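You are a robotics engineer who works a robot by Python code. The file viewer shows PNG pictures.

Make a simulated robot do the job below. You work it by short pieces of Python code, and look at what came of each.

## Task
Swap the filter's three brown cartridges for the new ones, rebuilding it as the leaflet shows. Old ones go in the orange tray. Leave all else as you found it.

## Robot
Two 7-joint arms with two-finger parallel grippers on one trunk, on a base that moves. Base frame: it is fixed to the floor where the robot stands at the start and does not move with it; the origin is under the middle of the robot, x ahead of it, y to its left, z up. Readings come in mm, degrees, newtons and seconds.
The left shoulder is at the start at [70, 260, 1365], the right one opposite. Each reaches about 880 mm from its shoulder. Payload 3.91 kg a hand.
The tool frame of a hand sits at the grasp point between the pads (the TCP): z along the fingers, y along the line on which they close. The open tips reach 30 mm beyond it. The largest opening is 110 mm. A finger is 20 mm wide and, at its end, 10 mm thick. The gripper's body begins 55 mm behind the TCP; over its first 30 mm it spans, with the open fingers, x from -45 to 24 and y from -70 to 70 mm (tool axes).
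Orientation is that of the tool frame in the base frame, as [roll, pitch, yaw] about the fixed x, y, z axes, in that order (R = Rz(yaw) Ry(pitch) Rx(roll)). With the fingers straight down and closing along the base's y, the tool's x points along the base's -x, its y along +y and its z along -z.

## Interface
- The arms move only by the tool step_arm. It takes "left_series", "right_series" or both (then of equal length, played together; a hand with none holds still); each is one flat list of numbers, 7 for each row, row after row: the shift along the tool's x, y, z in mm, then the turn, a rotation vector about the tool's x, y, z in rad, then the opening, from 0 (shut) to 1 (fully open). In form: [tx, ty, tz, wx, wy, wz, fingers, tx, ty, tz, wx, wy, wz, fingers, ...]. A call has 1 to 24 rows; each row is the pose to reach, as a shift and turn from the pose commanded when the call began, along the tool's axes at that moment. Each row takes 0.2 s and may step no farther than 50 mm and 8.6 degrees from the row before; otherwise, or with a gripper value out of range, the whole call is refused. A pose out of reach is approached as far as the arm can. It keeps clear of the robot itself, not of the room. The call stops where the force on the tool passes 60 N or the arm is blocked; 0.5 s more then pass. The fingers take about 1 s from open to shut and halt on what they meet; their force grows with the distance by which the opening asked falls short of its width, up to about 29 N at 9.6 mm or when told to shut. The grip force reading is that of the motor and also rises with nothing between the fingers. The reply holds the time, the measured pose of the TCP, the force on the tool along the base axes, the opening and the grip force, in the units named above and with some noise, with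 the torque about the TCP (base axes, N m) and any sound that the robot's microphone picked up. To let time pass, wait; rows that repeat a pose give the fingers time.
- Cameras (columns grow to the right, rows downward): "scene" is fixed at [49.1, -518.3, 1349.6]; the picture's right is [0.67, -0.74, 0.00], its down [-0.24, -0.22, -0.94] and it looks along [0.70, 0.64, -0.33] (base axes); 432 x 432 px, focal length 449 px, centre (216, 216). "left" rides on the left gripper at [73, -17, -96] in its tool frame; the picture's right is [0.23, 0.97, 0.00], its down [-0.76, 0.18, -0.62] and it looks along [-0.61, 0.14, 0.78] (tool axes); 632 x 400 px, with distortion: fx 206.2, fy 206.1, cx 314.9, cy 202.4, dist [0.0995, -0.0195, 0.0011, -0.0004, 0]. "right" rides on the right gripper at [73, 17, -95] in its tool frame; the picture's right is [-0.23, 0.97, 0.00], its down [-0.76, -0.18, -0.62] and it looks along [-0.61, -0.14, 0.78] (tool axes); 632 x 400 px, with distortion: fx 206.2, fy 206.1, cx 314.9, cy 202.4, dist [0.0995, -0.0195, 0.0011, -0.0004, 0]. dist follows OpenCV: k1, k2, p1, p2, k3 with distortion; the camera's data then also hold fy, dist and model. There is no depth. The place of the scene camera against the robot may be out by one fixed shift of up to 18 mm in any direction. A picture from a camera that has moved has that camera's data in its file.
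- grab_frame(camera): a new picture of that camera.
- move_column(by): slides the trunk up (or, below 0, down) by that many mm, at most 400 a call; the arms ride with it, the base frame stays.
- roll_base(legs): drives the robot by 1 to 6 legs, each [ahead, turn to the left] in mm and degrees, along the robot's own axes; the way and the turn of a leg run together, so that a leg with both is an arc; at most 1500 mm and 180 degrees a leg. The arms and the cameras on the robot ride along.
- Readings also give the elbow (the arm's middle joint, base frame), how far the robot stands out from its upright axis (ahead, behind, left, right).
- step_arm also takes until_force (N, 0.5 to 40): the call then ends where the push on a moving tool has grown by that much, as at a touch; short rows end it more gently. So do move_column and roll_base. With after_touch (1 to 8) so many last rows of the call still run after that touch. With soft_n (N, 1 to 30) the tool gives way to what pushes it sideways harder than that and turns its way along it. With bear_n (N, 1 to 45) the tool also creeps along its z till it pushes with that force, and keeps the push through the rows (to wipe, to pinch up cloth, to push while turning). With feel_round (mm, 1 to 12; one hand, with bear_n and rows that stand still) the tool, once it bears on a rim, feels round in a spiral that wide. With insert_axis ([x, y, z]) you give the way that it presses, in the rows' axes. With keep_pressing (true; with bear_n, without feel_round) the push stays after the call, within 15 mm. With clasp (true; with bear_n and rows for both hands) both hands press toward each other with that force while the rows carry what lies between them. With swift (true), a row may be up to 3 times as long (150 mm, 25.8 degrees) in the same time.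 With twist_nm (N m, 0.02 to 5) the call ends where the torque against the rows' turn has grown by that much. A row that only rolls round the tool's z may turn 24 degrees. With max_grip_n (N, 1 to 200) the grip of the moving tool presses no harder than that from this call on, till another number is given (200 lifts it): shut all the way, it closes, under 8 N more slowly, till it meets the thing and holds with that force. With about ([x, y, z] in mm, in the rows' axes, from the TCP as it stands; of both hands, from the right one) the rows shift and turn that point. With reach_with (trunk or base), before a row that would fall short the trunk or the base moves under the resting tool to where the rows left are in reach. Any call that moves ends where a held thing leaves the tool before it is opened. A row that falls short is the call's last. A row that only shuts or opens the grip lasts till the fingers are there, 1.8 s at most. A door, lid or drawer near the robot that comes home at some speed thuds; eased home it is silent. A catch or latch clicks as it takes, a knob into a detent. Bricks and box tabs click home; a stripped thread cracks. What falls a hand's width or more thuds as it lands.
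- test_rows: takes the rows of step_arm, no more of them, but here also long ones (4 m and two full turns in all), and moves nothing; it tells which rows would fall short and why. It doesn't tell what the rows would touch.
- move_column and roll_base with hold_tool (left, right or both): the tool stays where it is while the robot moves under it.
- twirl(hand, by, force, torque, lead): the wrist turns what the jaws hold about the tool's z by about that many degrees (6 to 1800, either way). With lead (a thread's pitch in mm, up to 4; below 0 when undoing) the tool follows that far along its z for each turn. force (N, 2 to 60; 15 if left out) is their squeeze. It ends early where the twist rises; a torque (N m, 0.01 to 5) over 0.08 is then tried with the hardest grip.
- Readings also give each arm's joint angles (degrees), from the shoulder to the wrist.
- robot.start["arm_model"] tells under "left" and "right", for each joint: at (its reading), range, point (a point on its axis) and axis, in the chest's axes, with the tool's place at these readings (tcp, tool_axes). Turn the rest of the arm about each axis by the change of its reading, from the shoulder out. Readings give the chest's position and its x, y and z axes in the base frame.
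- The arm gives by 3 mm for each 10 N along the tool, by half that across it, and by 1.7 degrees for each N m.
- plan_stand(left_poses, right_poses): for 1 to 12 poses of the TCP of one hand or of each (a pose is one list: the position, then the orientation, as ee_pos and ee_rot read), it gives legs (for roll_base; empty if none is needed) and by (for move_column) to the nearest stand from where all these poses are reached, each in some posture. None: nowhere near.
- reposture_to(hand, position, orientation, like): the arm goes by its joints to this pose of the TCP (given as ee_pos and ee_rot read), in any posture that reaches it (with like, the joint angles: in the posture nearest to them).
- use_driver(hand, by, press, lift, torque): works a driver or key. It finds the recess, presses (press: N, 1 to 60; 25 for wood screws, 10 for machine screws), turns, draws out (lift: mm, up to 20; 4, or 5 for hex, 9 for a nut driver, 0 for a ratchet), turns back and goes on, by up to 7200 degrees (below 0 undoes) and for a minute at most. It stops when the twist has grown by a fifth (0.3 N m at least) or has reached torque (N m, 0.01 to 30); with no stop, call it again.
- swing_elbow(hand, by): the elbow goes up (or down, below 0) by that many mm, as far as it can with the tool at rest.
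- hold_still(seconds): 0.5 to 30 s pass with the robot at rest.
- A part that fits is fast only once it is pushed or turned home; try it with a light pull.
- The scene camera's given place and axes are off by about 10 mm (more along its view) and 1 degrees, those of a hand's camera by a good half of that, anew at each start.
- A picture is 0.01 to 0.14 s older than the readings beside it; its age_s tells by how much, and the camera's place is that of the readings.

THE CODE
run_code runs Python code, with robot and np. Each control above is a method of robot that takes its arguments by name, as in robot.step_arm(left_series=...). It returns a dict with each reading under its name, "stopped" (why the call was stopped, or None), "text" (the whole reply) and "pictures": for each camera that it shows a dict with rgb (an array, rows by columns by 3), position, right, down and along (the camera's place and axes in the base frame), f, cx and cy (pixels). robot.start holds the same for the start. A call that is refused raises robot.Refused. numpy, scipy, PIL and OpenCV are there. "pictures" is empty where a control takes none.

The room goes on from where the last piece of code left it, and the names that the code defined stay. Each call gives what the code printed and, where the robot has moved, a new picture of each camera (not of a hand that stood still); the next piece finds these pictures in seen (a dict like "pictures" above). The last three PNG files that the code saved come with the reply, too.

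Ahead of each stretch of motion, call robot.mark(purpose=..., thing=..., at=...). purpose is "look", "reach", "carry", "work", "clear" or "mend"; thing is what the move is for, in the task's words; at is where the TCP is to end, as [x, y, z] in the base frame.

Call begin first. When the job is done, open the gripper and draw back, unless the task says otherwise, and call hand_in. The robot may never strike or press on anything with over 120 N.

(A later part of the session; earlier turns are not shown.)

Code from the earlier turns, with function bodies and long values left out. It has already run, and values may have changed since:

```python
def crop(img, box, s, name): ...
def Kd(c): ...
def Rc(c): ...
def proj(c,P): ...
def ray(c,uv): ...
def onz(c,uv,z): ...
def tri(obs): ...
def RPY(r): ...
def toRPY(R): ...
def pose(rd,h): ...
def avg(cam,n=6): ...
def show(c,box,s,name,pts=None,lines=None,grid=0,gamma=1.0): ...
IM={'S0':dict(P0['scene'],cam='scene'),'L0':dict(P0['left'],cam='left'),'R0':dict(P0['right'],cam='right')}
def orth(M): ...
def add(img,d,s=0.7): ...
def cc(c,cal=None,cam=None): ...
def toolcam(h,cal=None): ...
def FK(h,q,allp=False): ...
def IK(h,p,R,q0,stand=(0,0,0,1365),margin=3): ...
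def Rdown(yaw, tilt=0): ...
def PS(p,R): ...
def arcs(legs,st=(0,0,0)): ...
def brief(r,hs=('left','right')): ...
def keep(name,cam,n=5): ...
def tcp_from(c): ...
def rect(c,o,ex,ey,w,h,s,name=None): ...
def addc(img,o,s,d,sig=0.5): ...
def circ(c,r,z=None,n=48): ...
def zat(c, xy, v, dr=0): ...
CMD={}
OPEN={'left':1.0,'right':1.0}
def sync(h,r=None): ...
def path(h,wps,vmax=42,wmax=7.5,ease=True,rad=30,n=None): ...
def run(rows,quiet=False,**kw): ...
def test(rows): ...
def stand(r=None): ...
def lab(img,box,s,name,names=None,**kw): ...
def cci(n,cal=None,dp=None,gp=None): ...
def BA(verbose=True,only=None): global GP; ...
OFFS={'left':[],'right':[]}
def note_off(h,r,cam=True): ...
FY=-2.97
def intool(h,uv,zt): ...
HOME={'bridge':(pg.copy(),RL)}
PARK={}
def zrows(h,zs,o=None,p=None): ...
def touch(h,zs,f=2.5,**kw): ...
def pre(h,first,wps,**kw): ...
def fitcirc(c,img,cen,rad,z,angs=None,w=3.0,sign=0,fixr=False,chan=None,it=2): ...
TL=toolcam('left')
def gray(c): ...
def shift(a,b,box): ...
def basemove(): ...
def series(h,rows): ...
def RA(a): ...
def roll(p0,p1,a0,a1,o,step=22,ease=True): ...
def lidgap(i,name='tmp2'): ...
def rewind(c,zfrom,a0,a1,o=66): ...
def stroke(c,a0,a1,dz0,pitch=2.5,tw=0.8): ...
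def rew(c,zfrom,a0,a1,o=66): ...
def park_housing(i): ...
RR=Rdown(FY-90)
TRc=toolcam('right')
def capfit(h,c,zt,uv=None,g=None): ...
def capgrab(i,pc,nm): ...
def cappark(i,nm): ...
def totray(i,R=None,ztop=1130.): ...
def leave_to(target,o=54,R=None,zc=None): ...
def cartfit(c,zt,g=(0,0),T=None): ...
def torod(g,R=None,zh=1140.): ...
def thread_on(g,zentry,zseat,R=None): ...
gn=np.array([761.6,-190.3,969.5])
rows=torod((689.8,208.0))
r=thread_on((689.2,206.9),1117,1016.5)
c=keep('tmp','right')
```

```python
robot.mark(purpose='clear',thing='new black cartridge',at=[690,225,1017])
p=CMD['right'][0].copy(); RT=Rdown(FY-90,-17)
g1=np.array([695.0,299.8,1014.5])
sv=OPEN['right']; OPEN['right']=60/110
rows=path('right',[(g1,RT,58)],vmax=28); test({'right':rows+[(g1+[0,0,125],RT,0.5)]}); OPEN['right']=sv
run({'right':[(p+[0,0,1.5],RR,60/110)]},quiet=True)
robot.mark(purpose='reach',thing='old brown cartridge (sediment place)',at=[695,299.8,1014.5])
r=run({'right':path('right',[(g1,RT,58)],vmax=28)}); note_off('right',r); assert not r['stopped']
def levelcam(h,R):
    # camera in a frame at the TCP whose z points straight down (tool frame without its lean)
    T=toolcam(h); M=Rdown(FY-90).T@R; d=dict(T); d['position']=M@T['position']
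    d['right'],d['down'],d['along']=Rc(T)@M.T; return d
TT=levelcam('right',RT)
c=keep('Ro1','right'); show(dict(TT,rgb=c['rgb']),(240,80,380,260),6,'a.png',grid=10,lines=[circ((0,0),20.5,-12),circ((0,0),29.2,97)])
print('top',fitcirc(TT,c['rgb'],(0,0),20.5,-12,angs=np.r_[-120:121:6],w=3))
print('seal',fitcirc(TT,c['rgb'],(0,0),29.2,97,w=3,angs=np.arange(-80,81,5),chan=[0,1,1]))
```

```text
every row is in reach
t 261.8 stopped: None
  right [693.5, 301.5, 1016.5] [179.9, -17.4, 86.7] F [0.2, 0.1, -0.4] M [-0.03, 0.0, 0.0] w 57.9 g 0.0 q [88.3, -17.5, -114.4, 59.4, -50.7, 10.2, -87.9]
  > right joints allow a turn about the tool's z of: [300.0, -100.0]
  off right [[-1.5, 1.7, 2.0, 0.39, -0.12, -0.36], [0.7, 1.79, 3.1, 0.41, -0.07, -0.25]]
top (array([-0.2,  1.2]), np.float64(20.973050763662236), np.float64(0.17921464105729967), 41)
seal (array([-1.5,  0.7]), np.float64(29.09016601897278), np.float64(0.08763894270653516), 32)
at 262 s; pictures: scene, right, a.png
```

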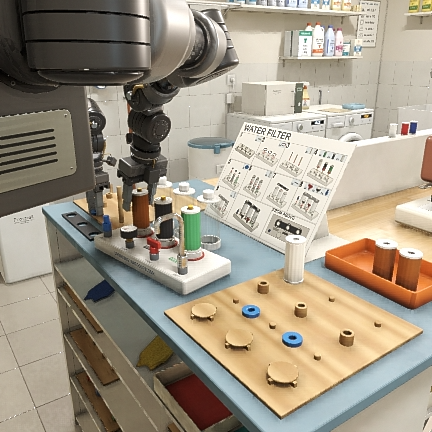

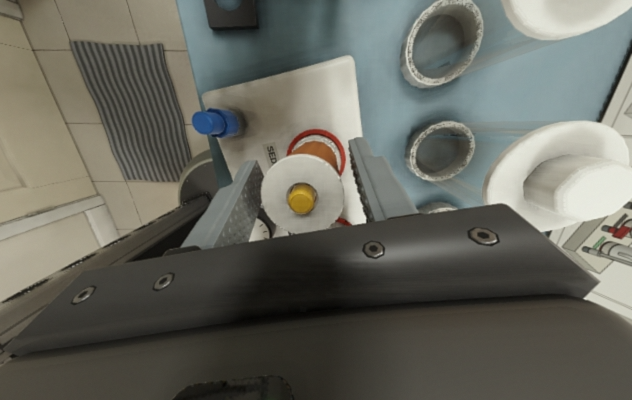

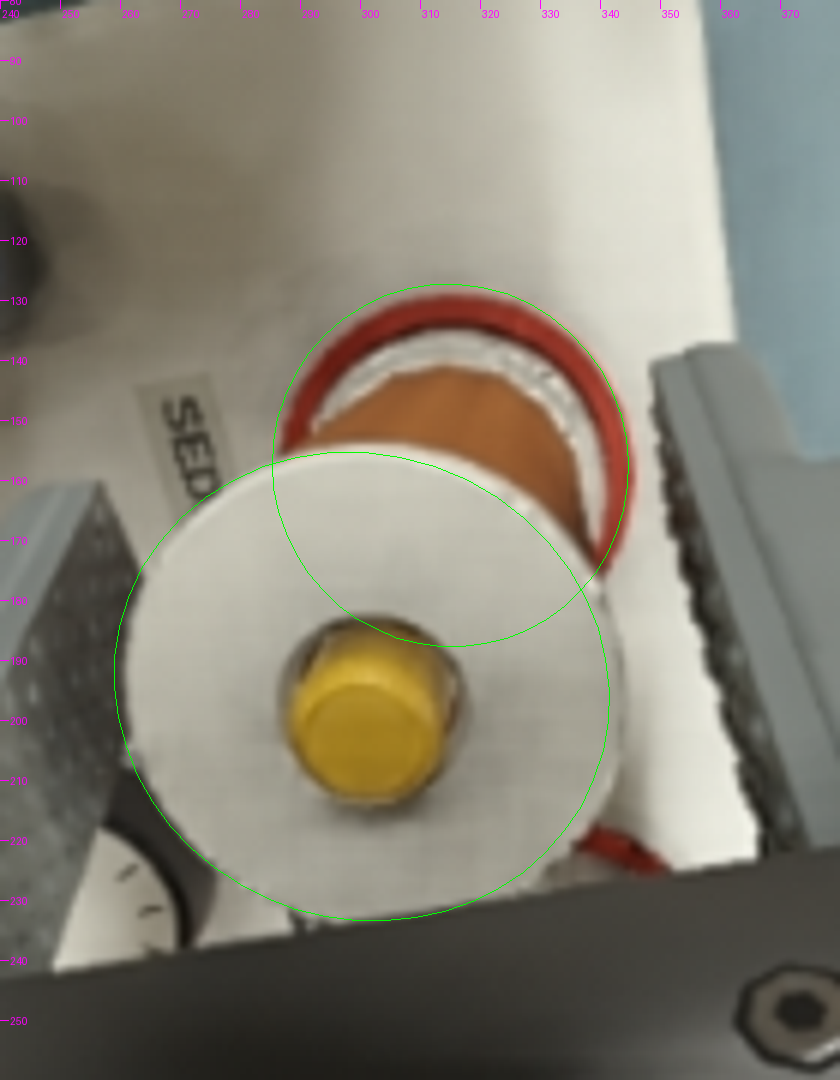

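```python
g1=np.array([695.7,299.5,1014.5]); RT2=Rdown(-120,-17)
r=run({'right':[(g1,RT,0)]}); keep('Ro1g','right'); HOME['k1']=(g1.copy(),RT)
robot.mark(purpose='carry',thing='old brown cartridge (sediment place)',at=[911,-177,967])
r=run({'right':[(g1+[0,0,z],RT,0) for z in (3,8)]},quiet=True); print(r['right_wrist_force']); assert r['right_wrist_force'][2]>-4
rows=totray(1,RT2,ztop=1132.); print(np.array([x[0] for x in rows])); test({'right':rows})
```

```text
t 263.0 stopped: None
  right [695.9, 301.0, 1016.1] [179.9, -17.3, 86.7] F [0.1, -0.3, -0.6] M [-0.03, 0.0, -0.01] w 39.8 g 29.8 q [88.3, -17.5, -114.5, 59.1, -50.7, 10.5, -88.1]
  > right joints allow a turn about the tool's z of: [300.0, -100.0]
[-0.5, 0.1, -1.3]
[[ 695.7  299.5 1044.4]
 [ 695.7  299.5 1066.3]
 [ 695.7  299.5 1088.2]
 [ 695.7  299.5 1110.1]
 [ 695.7  299.5 1132. ]
 [ 703.4  281.3 1140.6]
 [ 719.4  244.5 1139.3]
 [ 735.4  207.7 1137. ]
 [ 751.4  170.9 1134.7]
 [ 767.4  134.1 1132.4]
 [ 783.4   97.3 1130.1]
 [ 799.4   60.5 1127.8]
 [ 815.4   23.7 1125.5]
 [ 831.4  -13.1 1123.1]
 [ 847.5  -49.9 1120.8]
 [ 863.5  -86.7 1118.5]
 [ 879.6 -122.8 1112.9]
 [ 894.9 -150.1 1088.3]
 [ 908.  -172.  1057.5]
 [ 911.  -177.  1018.2]
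 [ 911.  -177.   988.1]
 [ 911.  -177.   974. ]]
every row is in reach
at 264 s; pictures: scene, right
```

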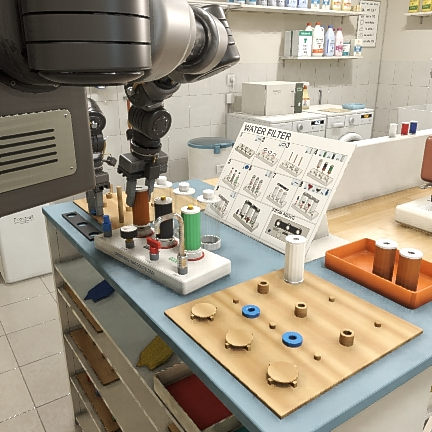

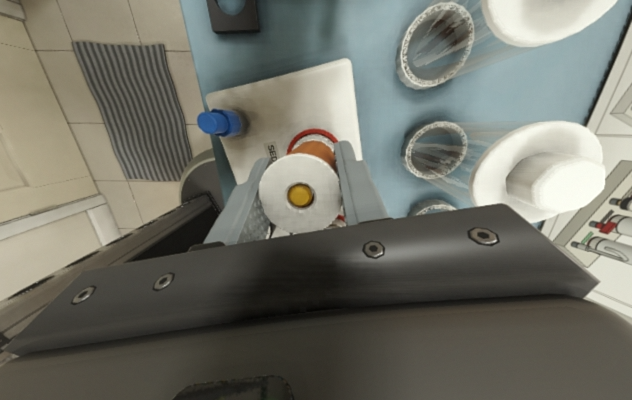

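```python
r=run({'right':rows}); note_off('right',r); assert not r['stopped']
r=touch('right',966+np.array([4.5,3,1.5,0,-1.5,-3,-4.5,-6]),f=2.5)
```

```text
t 268.9 stopped: None
  right [909.6, -176.8, 972.1] [179.9, -17.2, 59.9] F [0.5, 0.0, -1.2] M [0.0, 0.01, 0.01] w 39.8 g 29.5 q [83.9, 25.9, -120.8, 45.1, -44.3, 25.8, -111.5]
  > right joints allow a turn about the tool's z of: [340.0, -80.0]
  off right [[-1.4, 0.2, -1.9, 0.13, -0.18, -0.13], [-1.22, -0.47, -1.14, 0.16, -0.12, -0.02]]
t 270.7 stopped: stopped in row 7 (right hand): the force on the tool changed by as much as was asked; the commanded pose now lies on the row's line, as far along as the tool got
  right [911.3, -175.4, 966.1] [179.9, -17.2, 59.9] F [-0.3, -0.2, 0.2] M [0.04, 0.02, 0.03] w 39.8 g 28.8 q [83.2, 25.1, -121.1, 43.3, -43.9, 26.6, -111.7]
  > right joints allow a turn about the tool's z of: [320.0, -80.0]
  > stopped in row 7 (right hand): the force on the tool changed by as much as was asked; the commanded pose now lies on the row's line, as far along as the tool got
  touch z 967.0
at 271 s; pictures: scene, right
```

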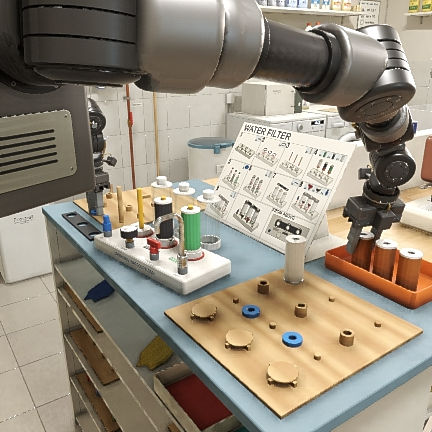

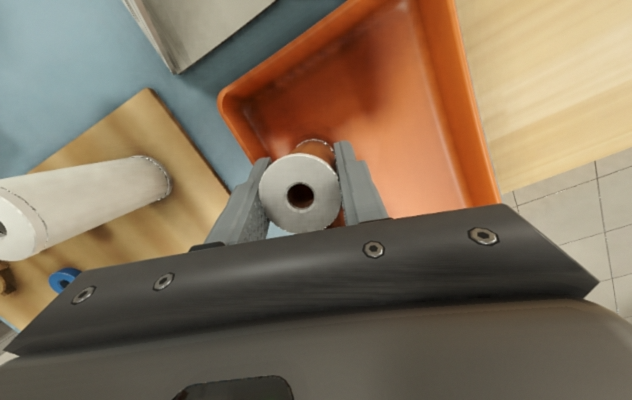

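```python
robot.mark(purpose='clear',thing='old brown cartridge',at=[911,-177,1030])
rows=leave_to((785.8,-87.0,1024),R=RT)
robot.mark(purpose='reach',thing='new white cartridge',at=[785.8,-87,969])
r=run({'right':rows}); note_off('right',r); assert not r['stopped']
c=keep('Rn1','right'); g=cartfit(c,43,T=TT); show(dict(TT,rgb=c['rgb']),(240,80,380,260),6,'a.png',grid=10,lines=[circ((0,0),21,43)])
print(fitcirc(TT,c['rgb'],g,21,43,w=2))
```

```text
t 273.5 stopped: None
  right [785.8, -86.4, 1024.5] [179.9, -17.2, 87.1] F [-0.5, 0.2, 0.4] M [-0.01, 0.0, -0.02] w 54.1 g 0.0 q [93.4, 34.1, -117.6, 87.5, -48.8, 11.3, -114.9]
  > right joints allow a turn about the tool's z of: [300.0, -70.0]
  off right [[0.0, 0.6, 0.5, 0.19, -0.11, 0.04], [-0.89, 2.51, 0.74, 0.12, -0.27, 0.06]]
  zt 43 hole [-0.04, 1.35] 7.24 0.13 rim [-0.15, 0.99] 21.27 0.16
(array([-0.4,  0.9]), np.float64(21.082649155292344), np.float64(0.27693796357464606), 60)
at 274 s; pictures: scene, right, a.png
```

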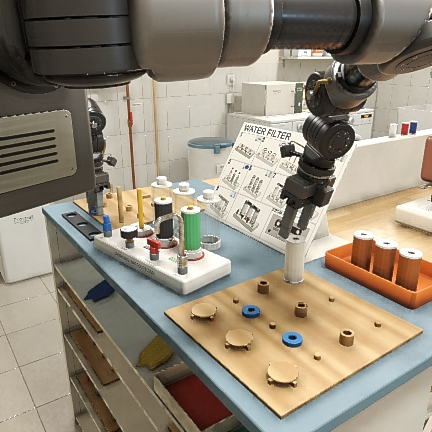

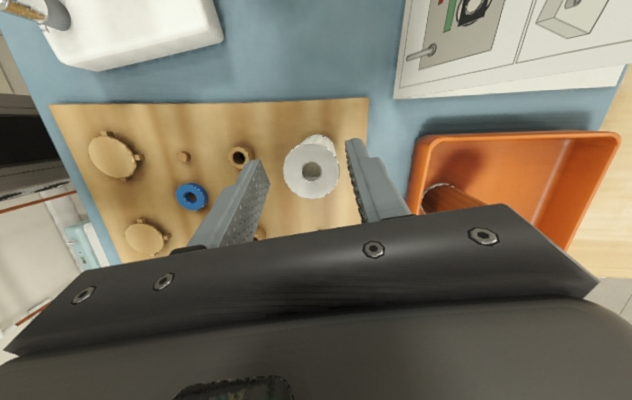

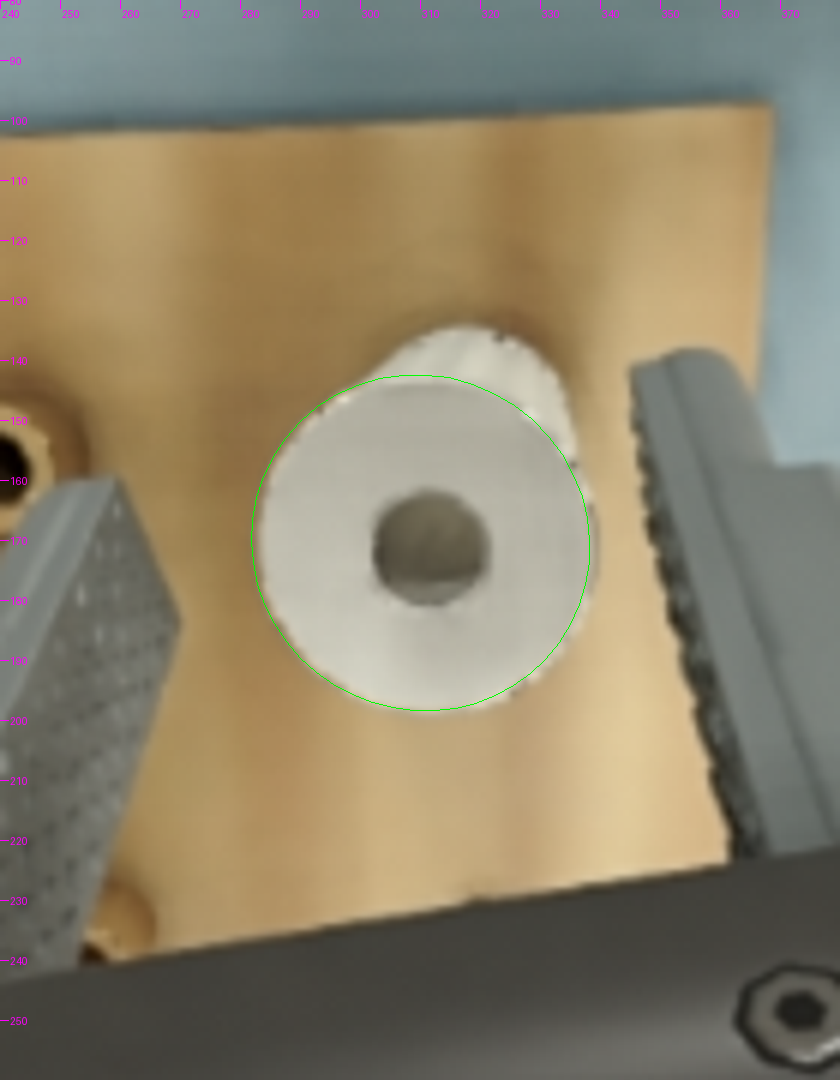

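```python
gn=np.array([786.8,-87.3,969.0])
r=run({'right':path('right',[(gn,RT,52)],vmax=24)+[(gn,RT,0)]}); assert not r['stopped']
keep('Rn1g','right')
robot.mark(purpose='carry',thing='new white cartridge',at=[695.7,299.5,1015])
rows=torod((695.0,299.0),zh=1138.); print(np.array([x[0] for x in rows])); test({'right':rows})
r=run({'right':rows}); note_off('right',r); assert not r['stopped']
c=keep('Rn1h','right'); show(dict(TT,rgb=c['rgb']),(240,80,380,260),6,'a.png',grid=10,lines=[circ((0,0),21,-12),circ((0,0),21,80),circ((0,0),29.2,221)])
show(dict(TT,rgb=IM['Rn1g']['rgb']),(240,80,380,260),6,'b.png',grid=10,lines=[circ((0,0),21,-12),circ((0,0),21,80)])
for n in ('Ro1g','Rn1g','Rn1h'): print(n,'top',fitcirc(TT,IM[n]['rgb'],(0,0),21,-12,angs=np.r_[-50:51:5,130:231:5],w=3))
print('bottom on board',fitcirc(TT,IM['Rn1g']['rgb'],(0,0),21,80,w=3,angs=np.arange(-40,60,5),sign=-1,fixr=True))
print('seal old',fitcirc(TT,IM['Ro1g']['rgb'],(0,0),29.2,97,w=3,angs=np.arange(-60,81,5),chan=[0,1,1],fixr=True))
print('seal now',fitcirc(TT,c['rgb'],(0,0),29.2,221,w=4,angs=np.arange(-40,71,5),chan=[0,1,1],fixr=True))
show(keep('tmp2','scene'),(100,110,190,250),8,'c.png',grid=10)
```

```text
t 275.6 stopped: None
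  right [786.5, -85.0, 967.1] [180.0, -17.1, 87.1] F [-0.6, 0.5, 0.1] M [-0.04, -0.03, -0.03] w 41.1 g 29.0 q [87.0, 31.8, -118.6, 81.2, -44.7, 10.3, -118.3]
  > right joints allow a turn about the tool's z of: [310.0, -60.0]
[[ 786.8  -87.3  977. ]
 [ 786.8  -87.3  997. ]
 [ 786.8  -87.3 1020.1]
 [ 786.5  -86.  1062. ]
 [ 780.4  -60.4 1092.4]
 [ 771.2  -21.5 1105.1]
 [ 761.9   17.5 1117.6]
 [ 752.6   56.5 1130.2]
 [ 743.3   95.8 1141.5]
 [ 733.7  136.4 1146. ]
 [ 723.9  177.2 1146. ]
 [ 714.2  218.  1146. ]
 [ 704.5  258.9 1146. ]
 [ 697.3  289.5 1145.1]
 [ 695.   299.  1138. ]]
every row is in reach
t 279.2 stopped: None
  right [695.4, 301.0, 1140.0] [180.0, -17.1, 87.1] F [-0.3, -0.5, 0.9] M [0.0, 0.01, 0.0] w 41.1 g 29.2 q [101.2, -14.9, -106.3, 66.3, -58.7, 16.4, -83.6]
  > right joints allow a turn about the tool's z of: [270.0, -110.0]
  off right [[0.4, 2.0, 2.0, 0.1, -0.01, 0.07], [0.74, 1.15, 3.86, 0.19, -0.02, 0.09]]
Ro1g top (array([0.2, 0.6]), np.float64(21.020748935630465), np.float64(0.09882887855848388), 42)
Rn1g top (array([-1.2, -1.1]), np.float64(20.871277552969126), np.float64(0.37443000396809367), 40)
Rn1h top (array([-1.1, -1.1]), np.float64(20.77338020042225), np.float64(0.48063378466181916), 42)
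bottom on board (array([-1.3, -0.8]), 21, np.float64(0.08380376536596046), 20)
seal old (array([-1.1, -0.9]), 29.2, np.float64(0.10703591411974145), 29)
seal now (array([-0.3, -1. ]), 29.2, np.float64(0.16140675573544883), 23)
at 279 s; pictures: scene, right, a.png, b.png, c.png
```

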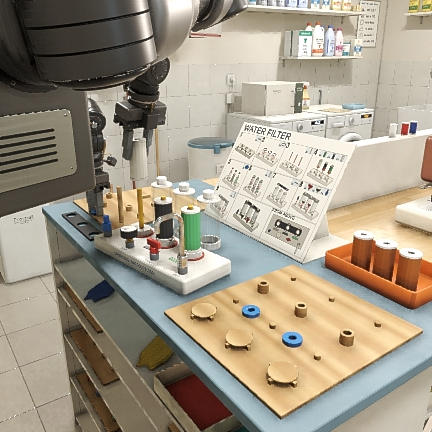

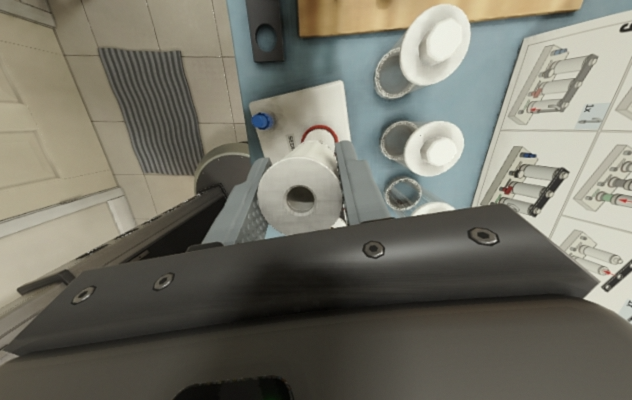

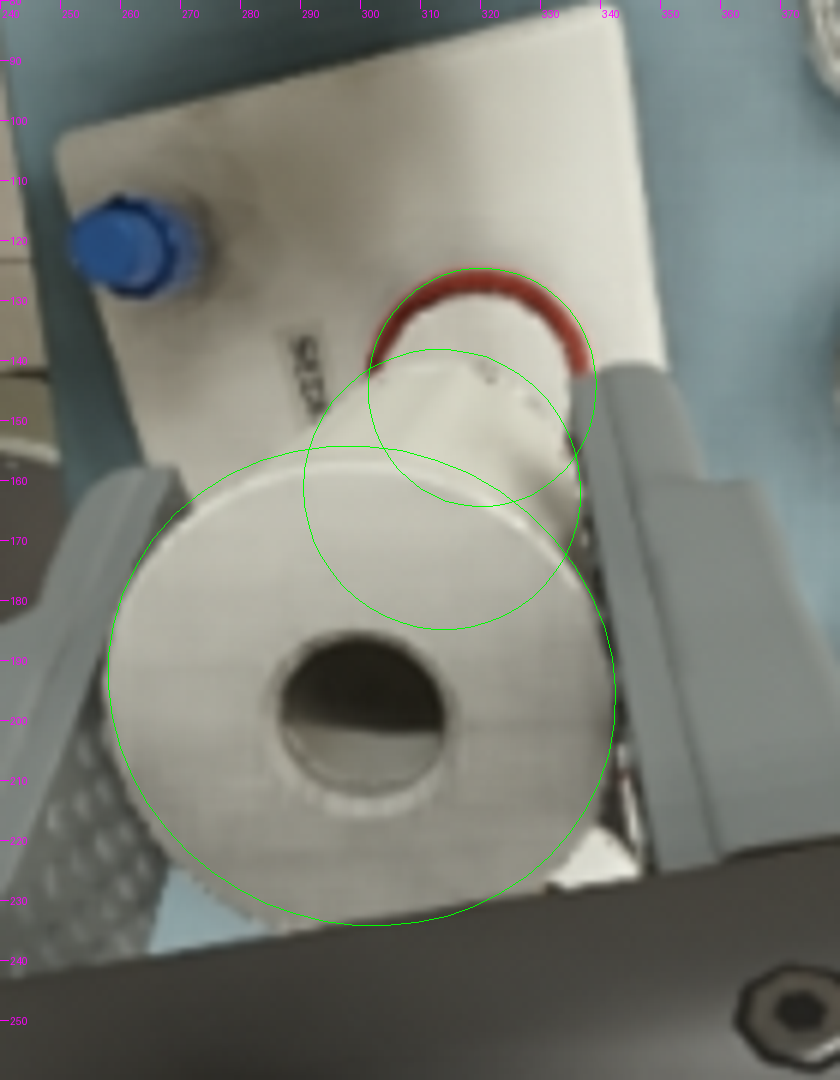

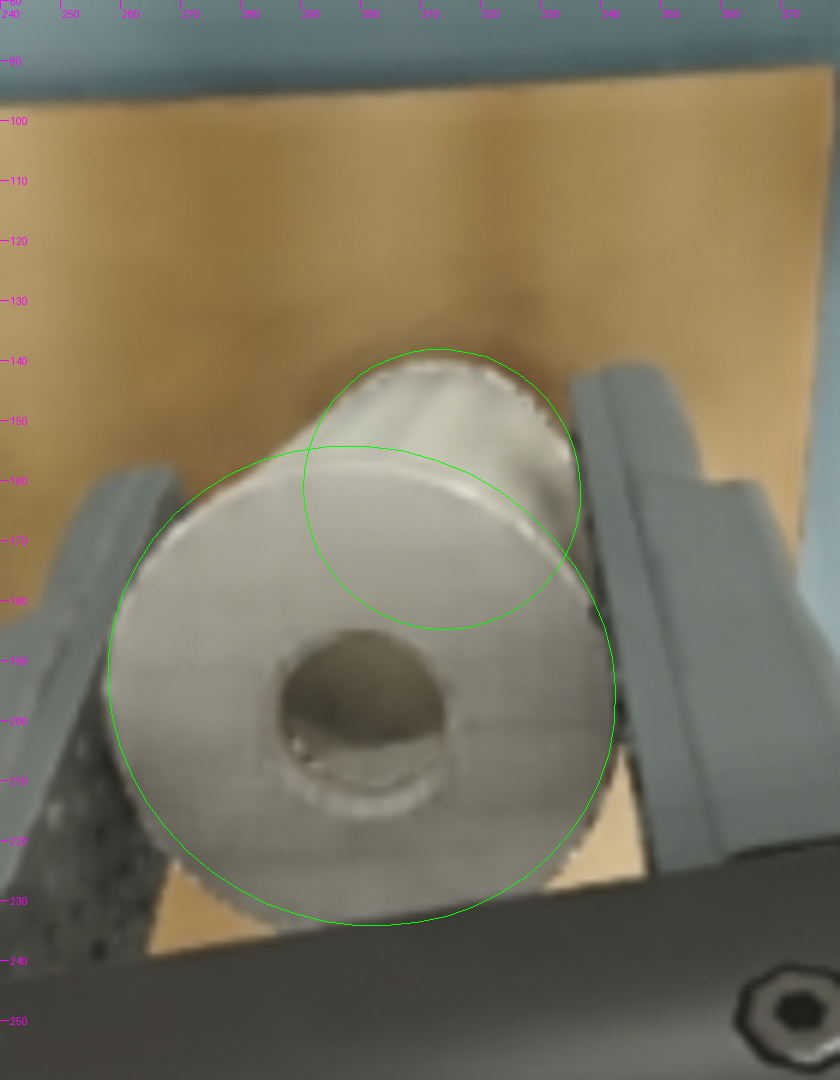

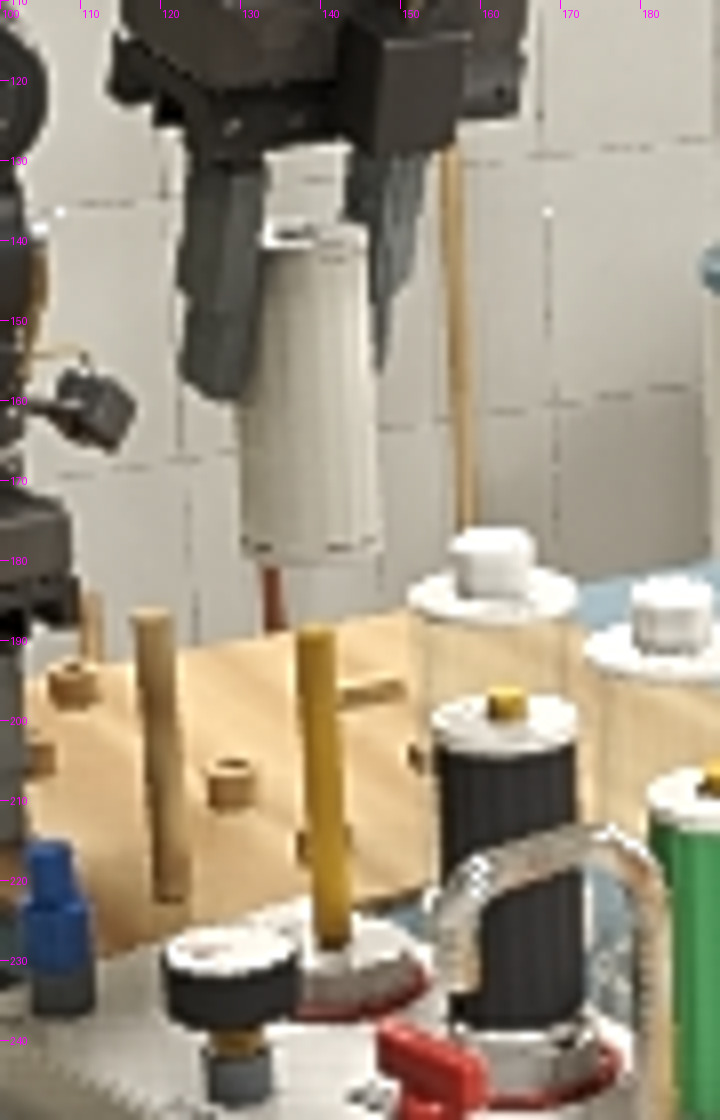

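```python
np.set_printoptions(precision=2,suppress=True)
for k,v in HOME.items(): print('H',k,v[0] if isinstance(v,tuple) else v)
for k,v in PARK.items(): print('P',k,v[0] if isinstance(v,tuple) else v)
```

```text
H bridge [ 688.   209.4 1080.9]
H h1 [ 694.4  300.9 1042.3]
H h2 [ 689.4   209.3  1042.07]
H h3 [ 683.7   116.8  1042.07]
H c1 [ 695.   301.1 1058. ]
H c3 [ 684.1  115.2 1059.5]
H c2 [ 689.7  208.7 1059.6]
H k3 [ 685.2  115.3 1016.5]
H k2 [ 690.   208.2 1016.5]
H k1 [ 695.7  299.5 1014.5]
P bridge [678.   545.   910.09]
P h1 [822.   362.   992.33]
P h2 [817.   272.   991.88]
P h3 [812.   182.   992.03]
P c1 [752.   585.   918.28]
P c3 [ 621.   -101.    919.49]
P c2 [ 598.   -203.    918.19]
at 279 s; pictures: none, as the robot has not moved
```

```python
c=keep('tmp','scene',3); show(c,(0,0,432,432),2.2,'a.png',grid=20)
c=keep('tmp2','right',3); show(c,(0,0,632,400),1.6,'b.png',grid=40)
```

```text
at 279 s; pictures: a.png, b.png
```

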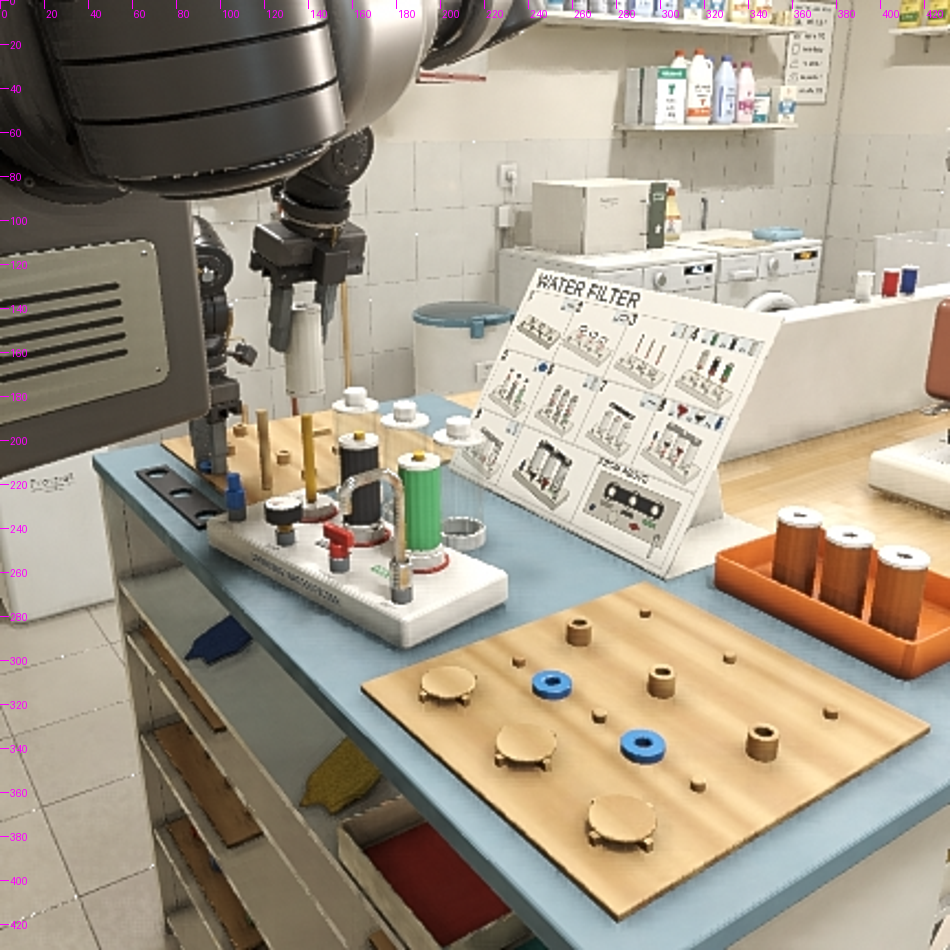

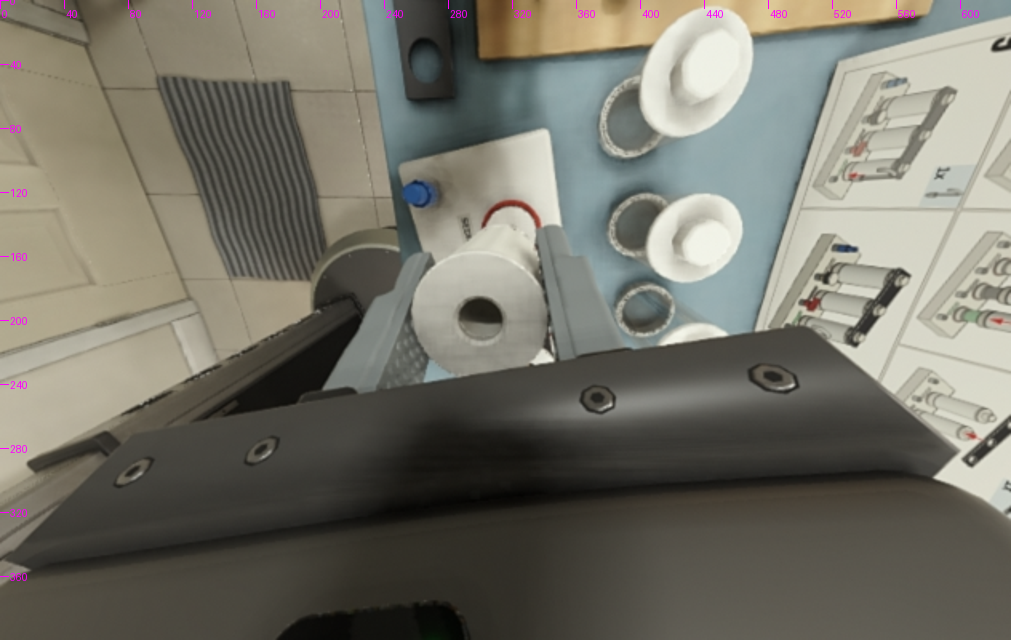

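```python
robot.mark(purpose='carry',thing='new white cartridge',at=[695.0,299.7,1013.0])
r=thread_on((695.0,299.7),1114,1013)
print(CMD['right'][0])
c=keep('Rn1s','right',3); show(c,(200,90,420,260),4,'b.png',grid=20)
c=keep('tmp','scene',3); show(c,(90,140,240,290),6,'a.png',grid=20)
```

```text
t 281.3 stopped: None
  right [695.7, 300.6, 1104.6] [180.0, -17.1, 87.1] F [-0.7, 0.1, -0.9] M [0.05, -0.01, 0.02] w 41.1 g 29.2 q [97.6, -15.5, -108.5, 65.0, -56.5, 14.2, -84.6]
  > right joints allow a turn about the tool's z of: [270.0, -110.0]
t 282.7 stopped: None
  right [694.2, 302.5, 1021.7] [180.0, -17.1, 87.1] F [0.4, -0.6, -0.6] M [-0.02, -0.02, 0.01] w 41.1 g 28.7 q [88.7, -17.6, -114.1, 59.4, -51.2, 10.6, -88.1]
  > right joints allow a turn about the tool's z of: [300.0, -100.0]
t 284.5 stopped: stopped in row 6 (right hand): the force on the tool changed by as much as was asked; the commanded pose now lies on the row's line, as far along as the tool got
  right [695.7, 302.5, 1012.8] [180.0, -17.1, 87.1] F [-1.2, -0.4, 1.1] M [-0.04, -0.01, 0.0] w 41.1 g 29.0 q [87.9, -17.8, -114.7, 58.4, -50.7, 10.7, -88.6]
  > right joints allow a turn about the tool's z of: [300.0, -100.0]
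  > stopped in row 6 (right hand): the force on the tool changed by as much as was asked; the commanded pose now lies on the row's line, as far along as the tool got
  touch z 1013.5
[ 695.    299.7  1012.97]
at 285 s; pictures: scene, right, b.png, a.png
```

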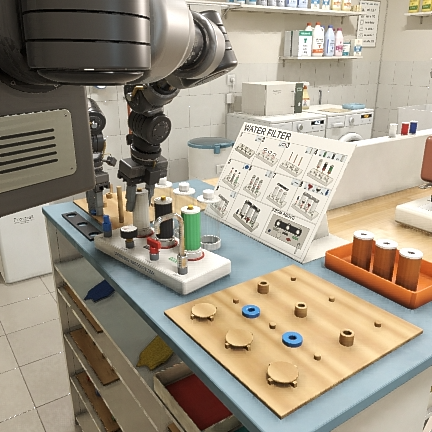

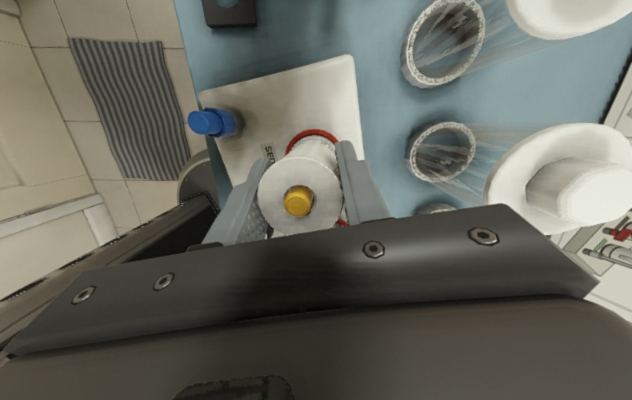

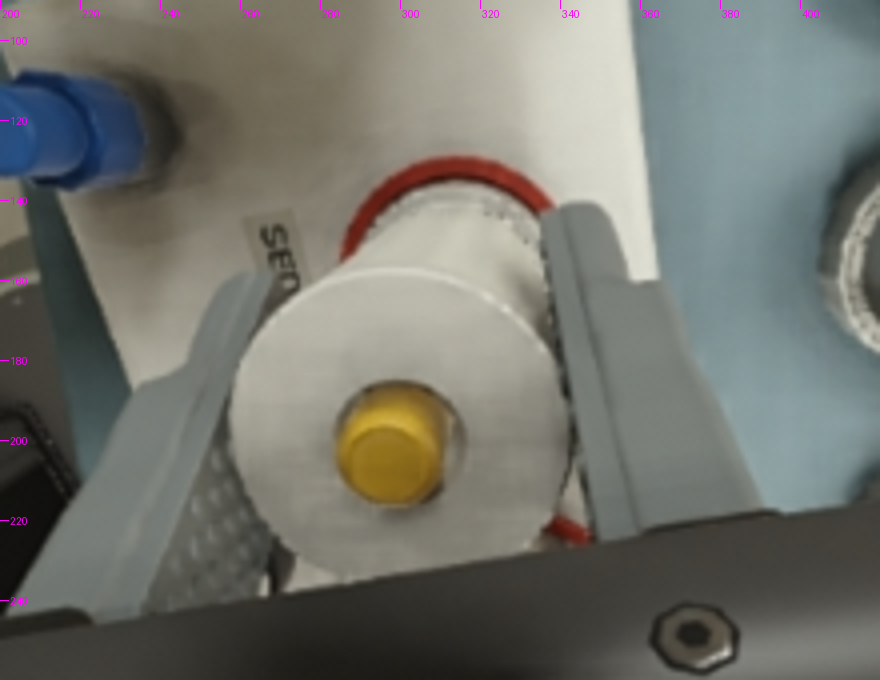

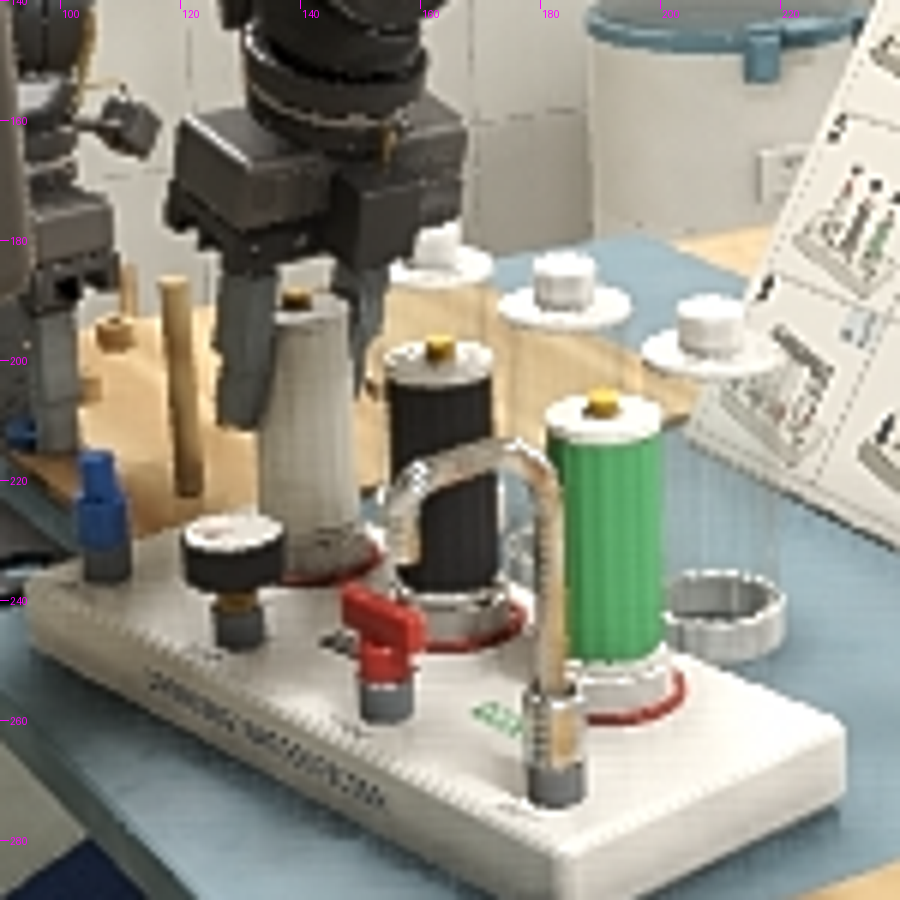

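```python
HOME['n1']=CMD['right']
pc2=PARK['c2'][0]
robot.mark(purpose='clear',thing='new white cartridge',at=[695.,299.7,1095.])
p=CMD['right'][0].copy(); R0=CMD['right'][1]
run({'right':[(p,R0,57/110)]},quiet=True)
rr=path('right',[(np.array([p[0],p[1],1105]),R0,57),((640,-20,1105),RR,48),(pc2+[0,0,130],RR,46),(pc2+[0,0,42],RR,46)],rad=25,vmax=44)
pl=CMD['left'][0].copy(); R9=CMD['left'][1]
ll=pre('left',[(pl+[0,0,4],R9,0),(pl+[0,0,14],R9,0)],[(np.array([pl[0],pl[1],1112]),R9),((695,301.1,1112),R9),((695,301.1,1090),R9)],rad=40,vmax=36,n=len(rr)-2)
print(len(rr),len(ll))
for a,b in zip(rr,ll): print(a[0].round(0),b[0].round(0))
test({'right':rr,'left':ll})
```

```text
17 17
[ 695.  300. 1037.] [752. 585. 922.]
[ 695.  300. 1081.] [752. 585. 932.]
[ 690.  271. 1105.] [752. 585. 951.]
[ 683.  228. 1105.] [752. 585. 986.]
[ 675.  185. 1105.] [ 752.  585. 1020.]
[ 668.  142. 1105.] [ 752.  585. 1054.]
[ 660.   99. 1105.] [ 752.  583. 1089.]
[ 653.   56. 1105.] [ 747.  559. 1111.]
[ 646.   13. 1105.] [ 740.  526. 1112.]
[ 638.  -30. 1101.] [ 733.  492. 1112.]
[ 628.  -71. 1089.] [ 727.  458. 1112.]
[ 619. -112. 1076.] [ 720.  424. 1112.]
[ 610. -153. 1064.] [ 713.  391. 1112.]
[ 600. -192. 1049.] [ 706.  357. 1112.]
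[ 598. -203. 1008.] [ 699.  323. 1111.]
[ 598. -203.  975.] [ 695.  301. 1102.]
[ 598. -203.  960.] [ 695.  301. 1090.]
every row is in reach
at 285 s; pictures: scene, right
```

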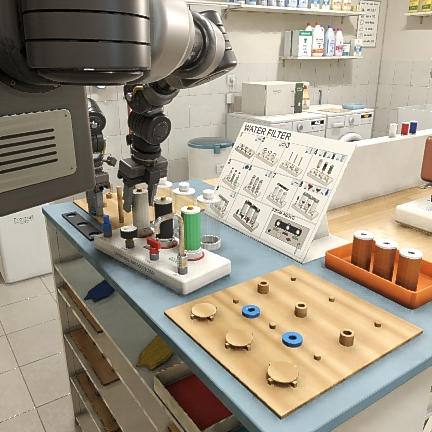

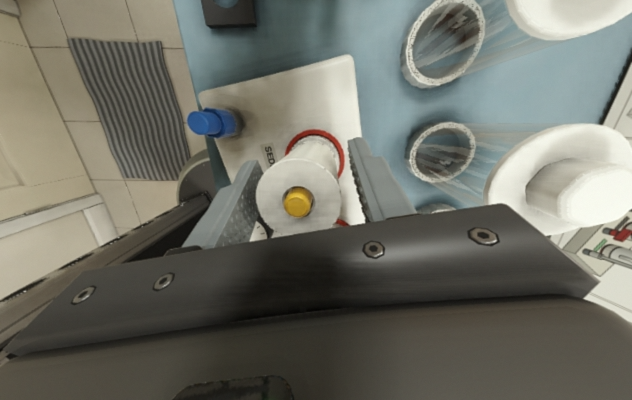

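```python
robot.mark(purpose='carry',thing='blue cap of the white cartridge',at=[695.,301.1,1090.])
r=run({'right':rr,'left':ll})
c=keep('Lc1h','left',4); show(c,(220,90,420,240),4.5,'a.png',grid=20)
show(IM['Lc1g'],(220,90,420,240),4.5,'b.png',grid=20)
c=keep('Rc2h','right',4); show(c,(220,90,420,240),4.5,'c.png',grid=20)
```

```text
t 289.2 stopped: None
  right [595.6, -199.9, 958.3] [180.0, 0.0, 86.9] F [-0.2, -0.1, -0.2] M [0.0, 0.01, 0.0] w 46.5 g 0.2 q [87.6, 48.4, -124.1, 121.6, -59.0, -19.5, -102.2]
  left [694.3, 301.9, 1090.9] [179.9, -0.1, -2.9] F [0.1, 0.0, 0.4] M [0.01, -0.01, 0.01] w 32.9 g 29.1 q [102.0, 19.3, -114.2, 97.0, -68.5, 8.8, -22.4]
  > left joints allow a turn about the tool's z of: [160.0, -190.0]
  > right joints allow a turn about the tool's z of: [270.0, -70.0]
at 289 s; pictures: scene, right, left, a.png, b.png, c.png
```

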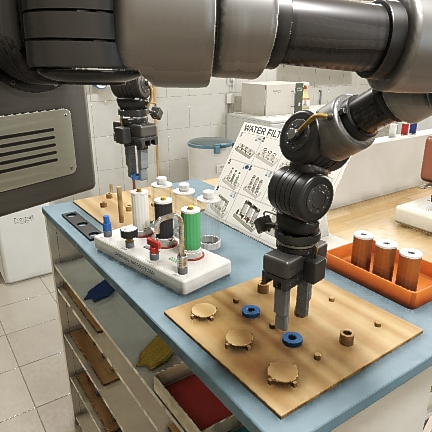

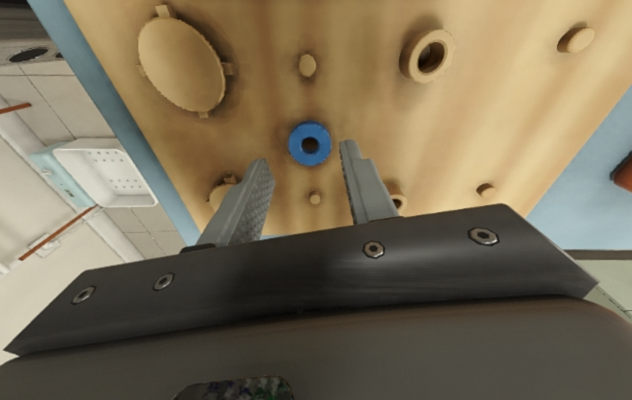

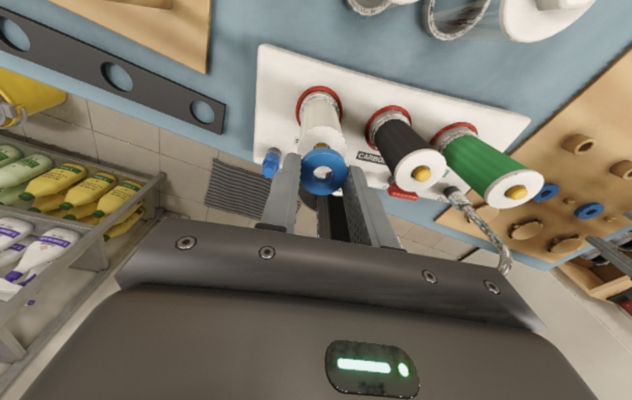

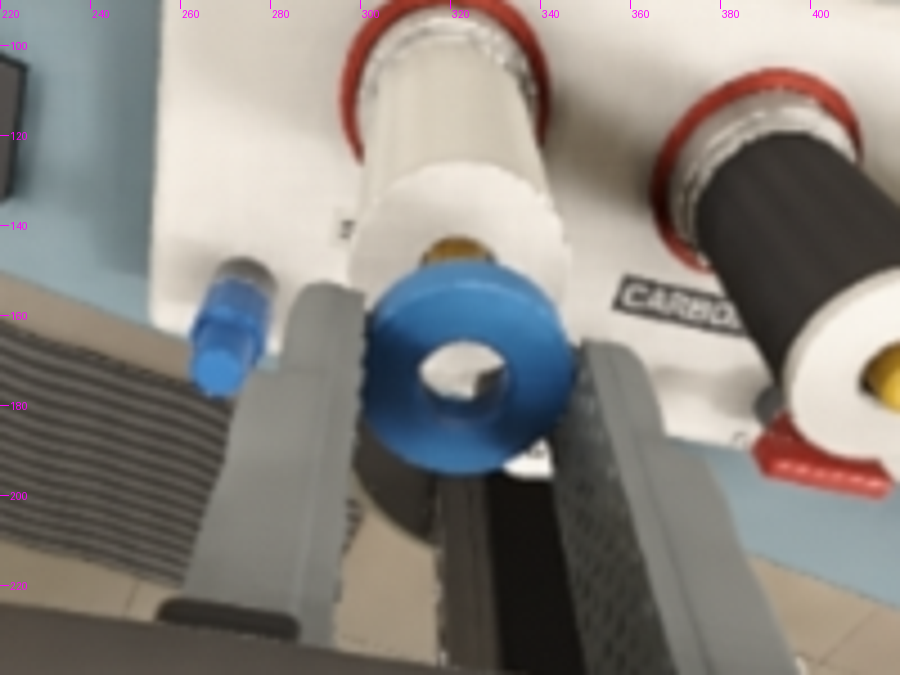

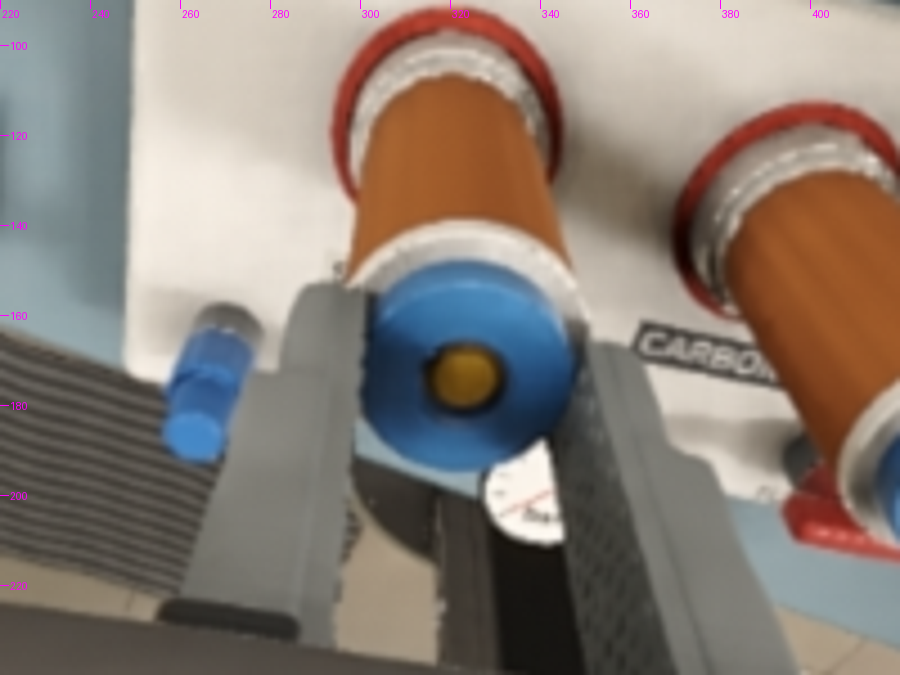

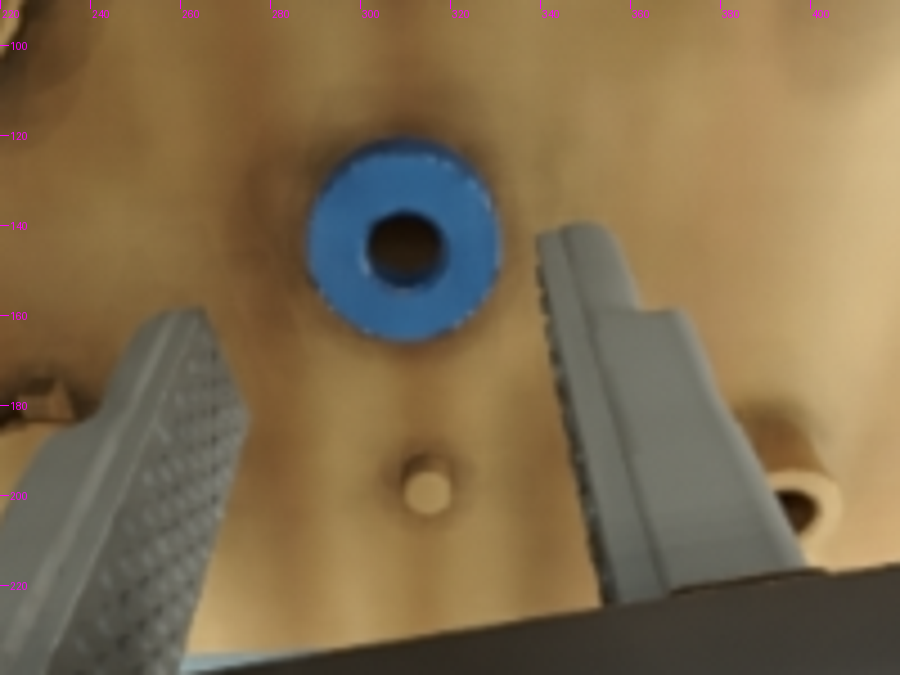

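```python
print('left ref'); capfit('left',IM['Lc1g'],22.0,g=(0,0)); print(fitcirc(TL,IM['Lc1g']['rgb'],(0,0),29.2,1058-919,chan=[0,1,1],angs=np.arange(-100,101,5)))
print('left now'); capfit('left',IM['Lc1h'],22.0,g=(0,0)); print(fitcirc(TL,IM['Lc1h']['rgb'],(0,0),29.2,1090-919,chan=[0,1,1],angs=np.arange(-100,101,5)))
for nm,zt in (('Lc1g',1058-919),('Lc1h',1090-919)):
    print(nm,fitcirc(TL,IM[nm]['rgb'],(0,0),29.2,zt,chan=[0,1,1],angs=np.arange(80,281,5)))
print('right'); capfit('right',IM['Rc2h'],960.2-895.5,g=(0,0)); capfit('right',IM['Rc2p'],22.5,g=(0,0)); capfit('right',IM['Rc2o'],22.5,g=(0,0))
note_off('right',r); note_off('left',r)
print(CMD['right'][0],OFFS['right'][-8:])
```

```text
left ref
  zt 22.0 hole [2.35, -0.3] 6.86 rim [1.32, 0.06] 16.02
(array([ 1.56, -0.25]), np.float64(28.830800178931636), np.float64(0.1367960388507825), 41)
left now
  zt 22.0 hole [0.89, -0.05] 5.71 rim [1.01, 0.09] 16.05
(array([ 1.28, -0.02]), np.float64(28.73821978987786), np.float64(0.09988456227189957), 40)
Lc1g (array([0.59, 0.1 ]), np.float64(28.98874744203956), np.float64(0.30410852134502875), 28)
Lc1h (array([0.27, 0.41]), np.float64(29.03408571534928), np.float64(0.1803761693431376), 19)
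right
  zt 64.70000000000005 hole [-2.07, 1.8] 6.83 rim [-2.77, 1.83] 17.12
  zt 22.5 hole [-0.39, 0.44] 7.01 rim [-2.06, -0.29] 15.86
  zt 22.5 hole [-0.29, 0.08] 6.9 rim [-0.93, -0.22] 16.91
  off right [[-2.4, 3.1, -1.89, -0.0, -0.0, -0.13], [-2.33, 3.12, -1.48, 0.14, -0.03, -0.02]]
  off left [[-0.7, 0.8, 0.9, -0.1, -0.09, -0.03], [-0.75, 1.24, 1.44, -0.31, -0.03, -0.14]]
[ 598.   -203.    960.19] [array([-1.4 ,  0.2 , -1.9 ,  0.13, -0.18, -0.13]), array([-1.22, -0.47, -1.14,  0.16, -0.12, -0.02]), array([ 0.  ,  0.6 ,  0.5 ,  0.19, -0.11,  0.04]), array([-0.89,  2.51,  0.74,  0.12, -0.27,  0.06]), array([ 0.4 ,  2.  ,  2.  ,  0.1 , -0.01,  0.07]), array([ 0.74,  1.15,  3.86,  0.19, -0.02,  0.09]), array([-2.4 ,  3.1 , -1.89, -0.  , -0.  , -0.13]), array([-2.33,  3.12, -1.48,  0.14, -0.03, -0.02])]
at 289 s; pictures: none, as the robot has not moved
```

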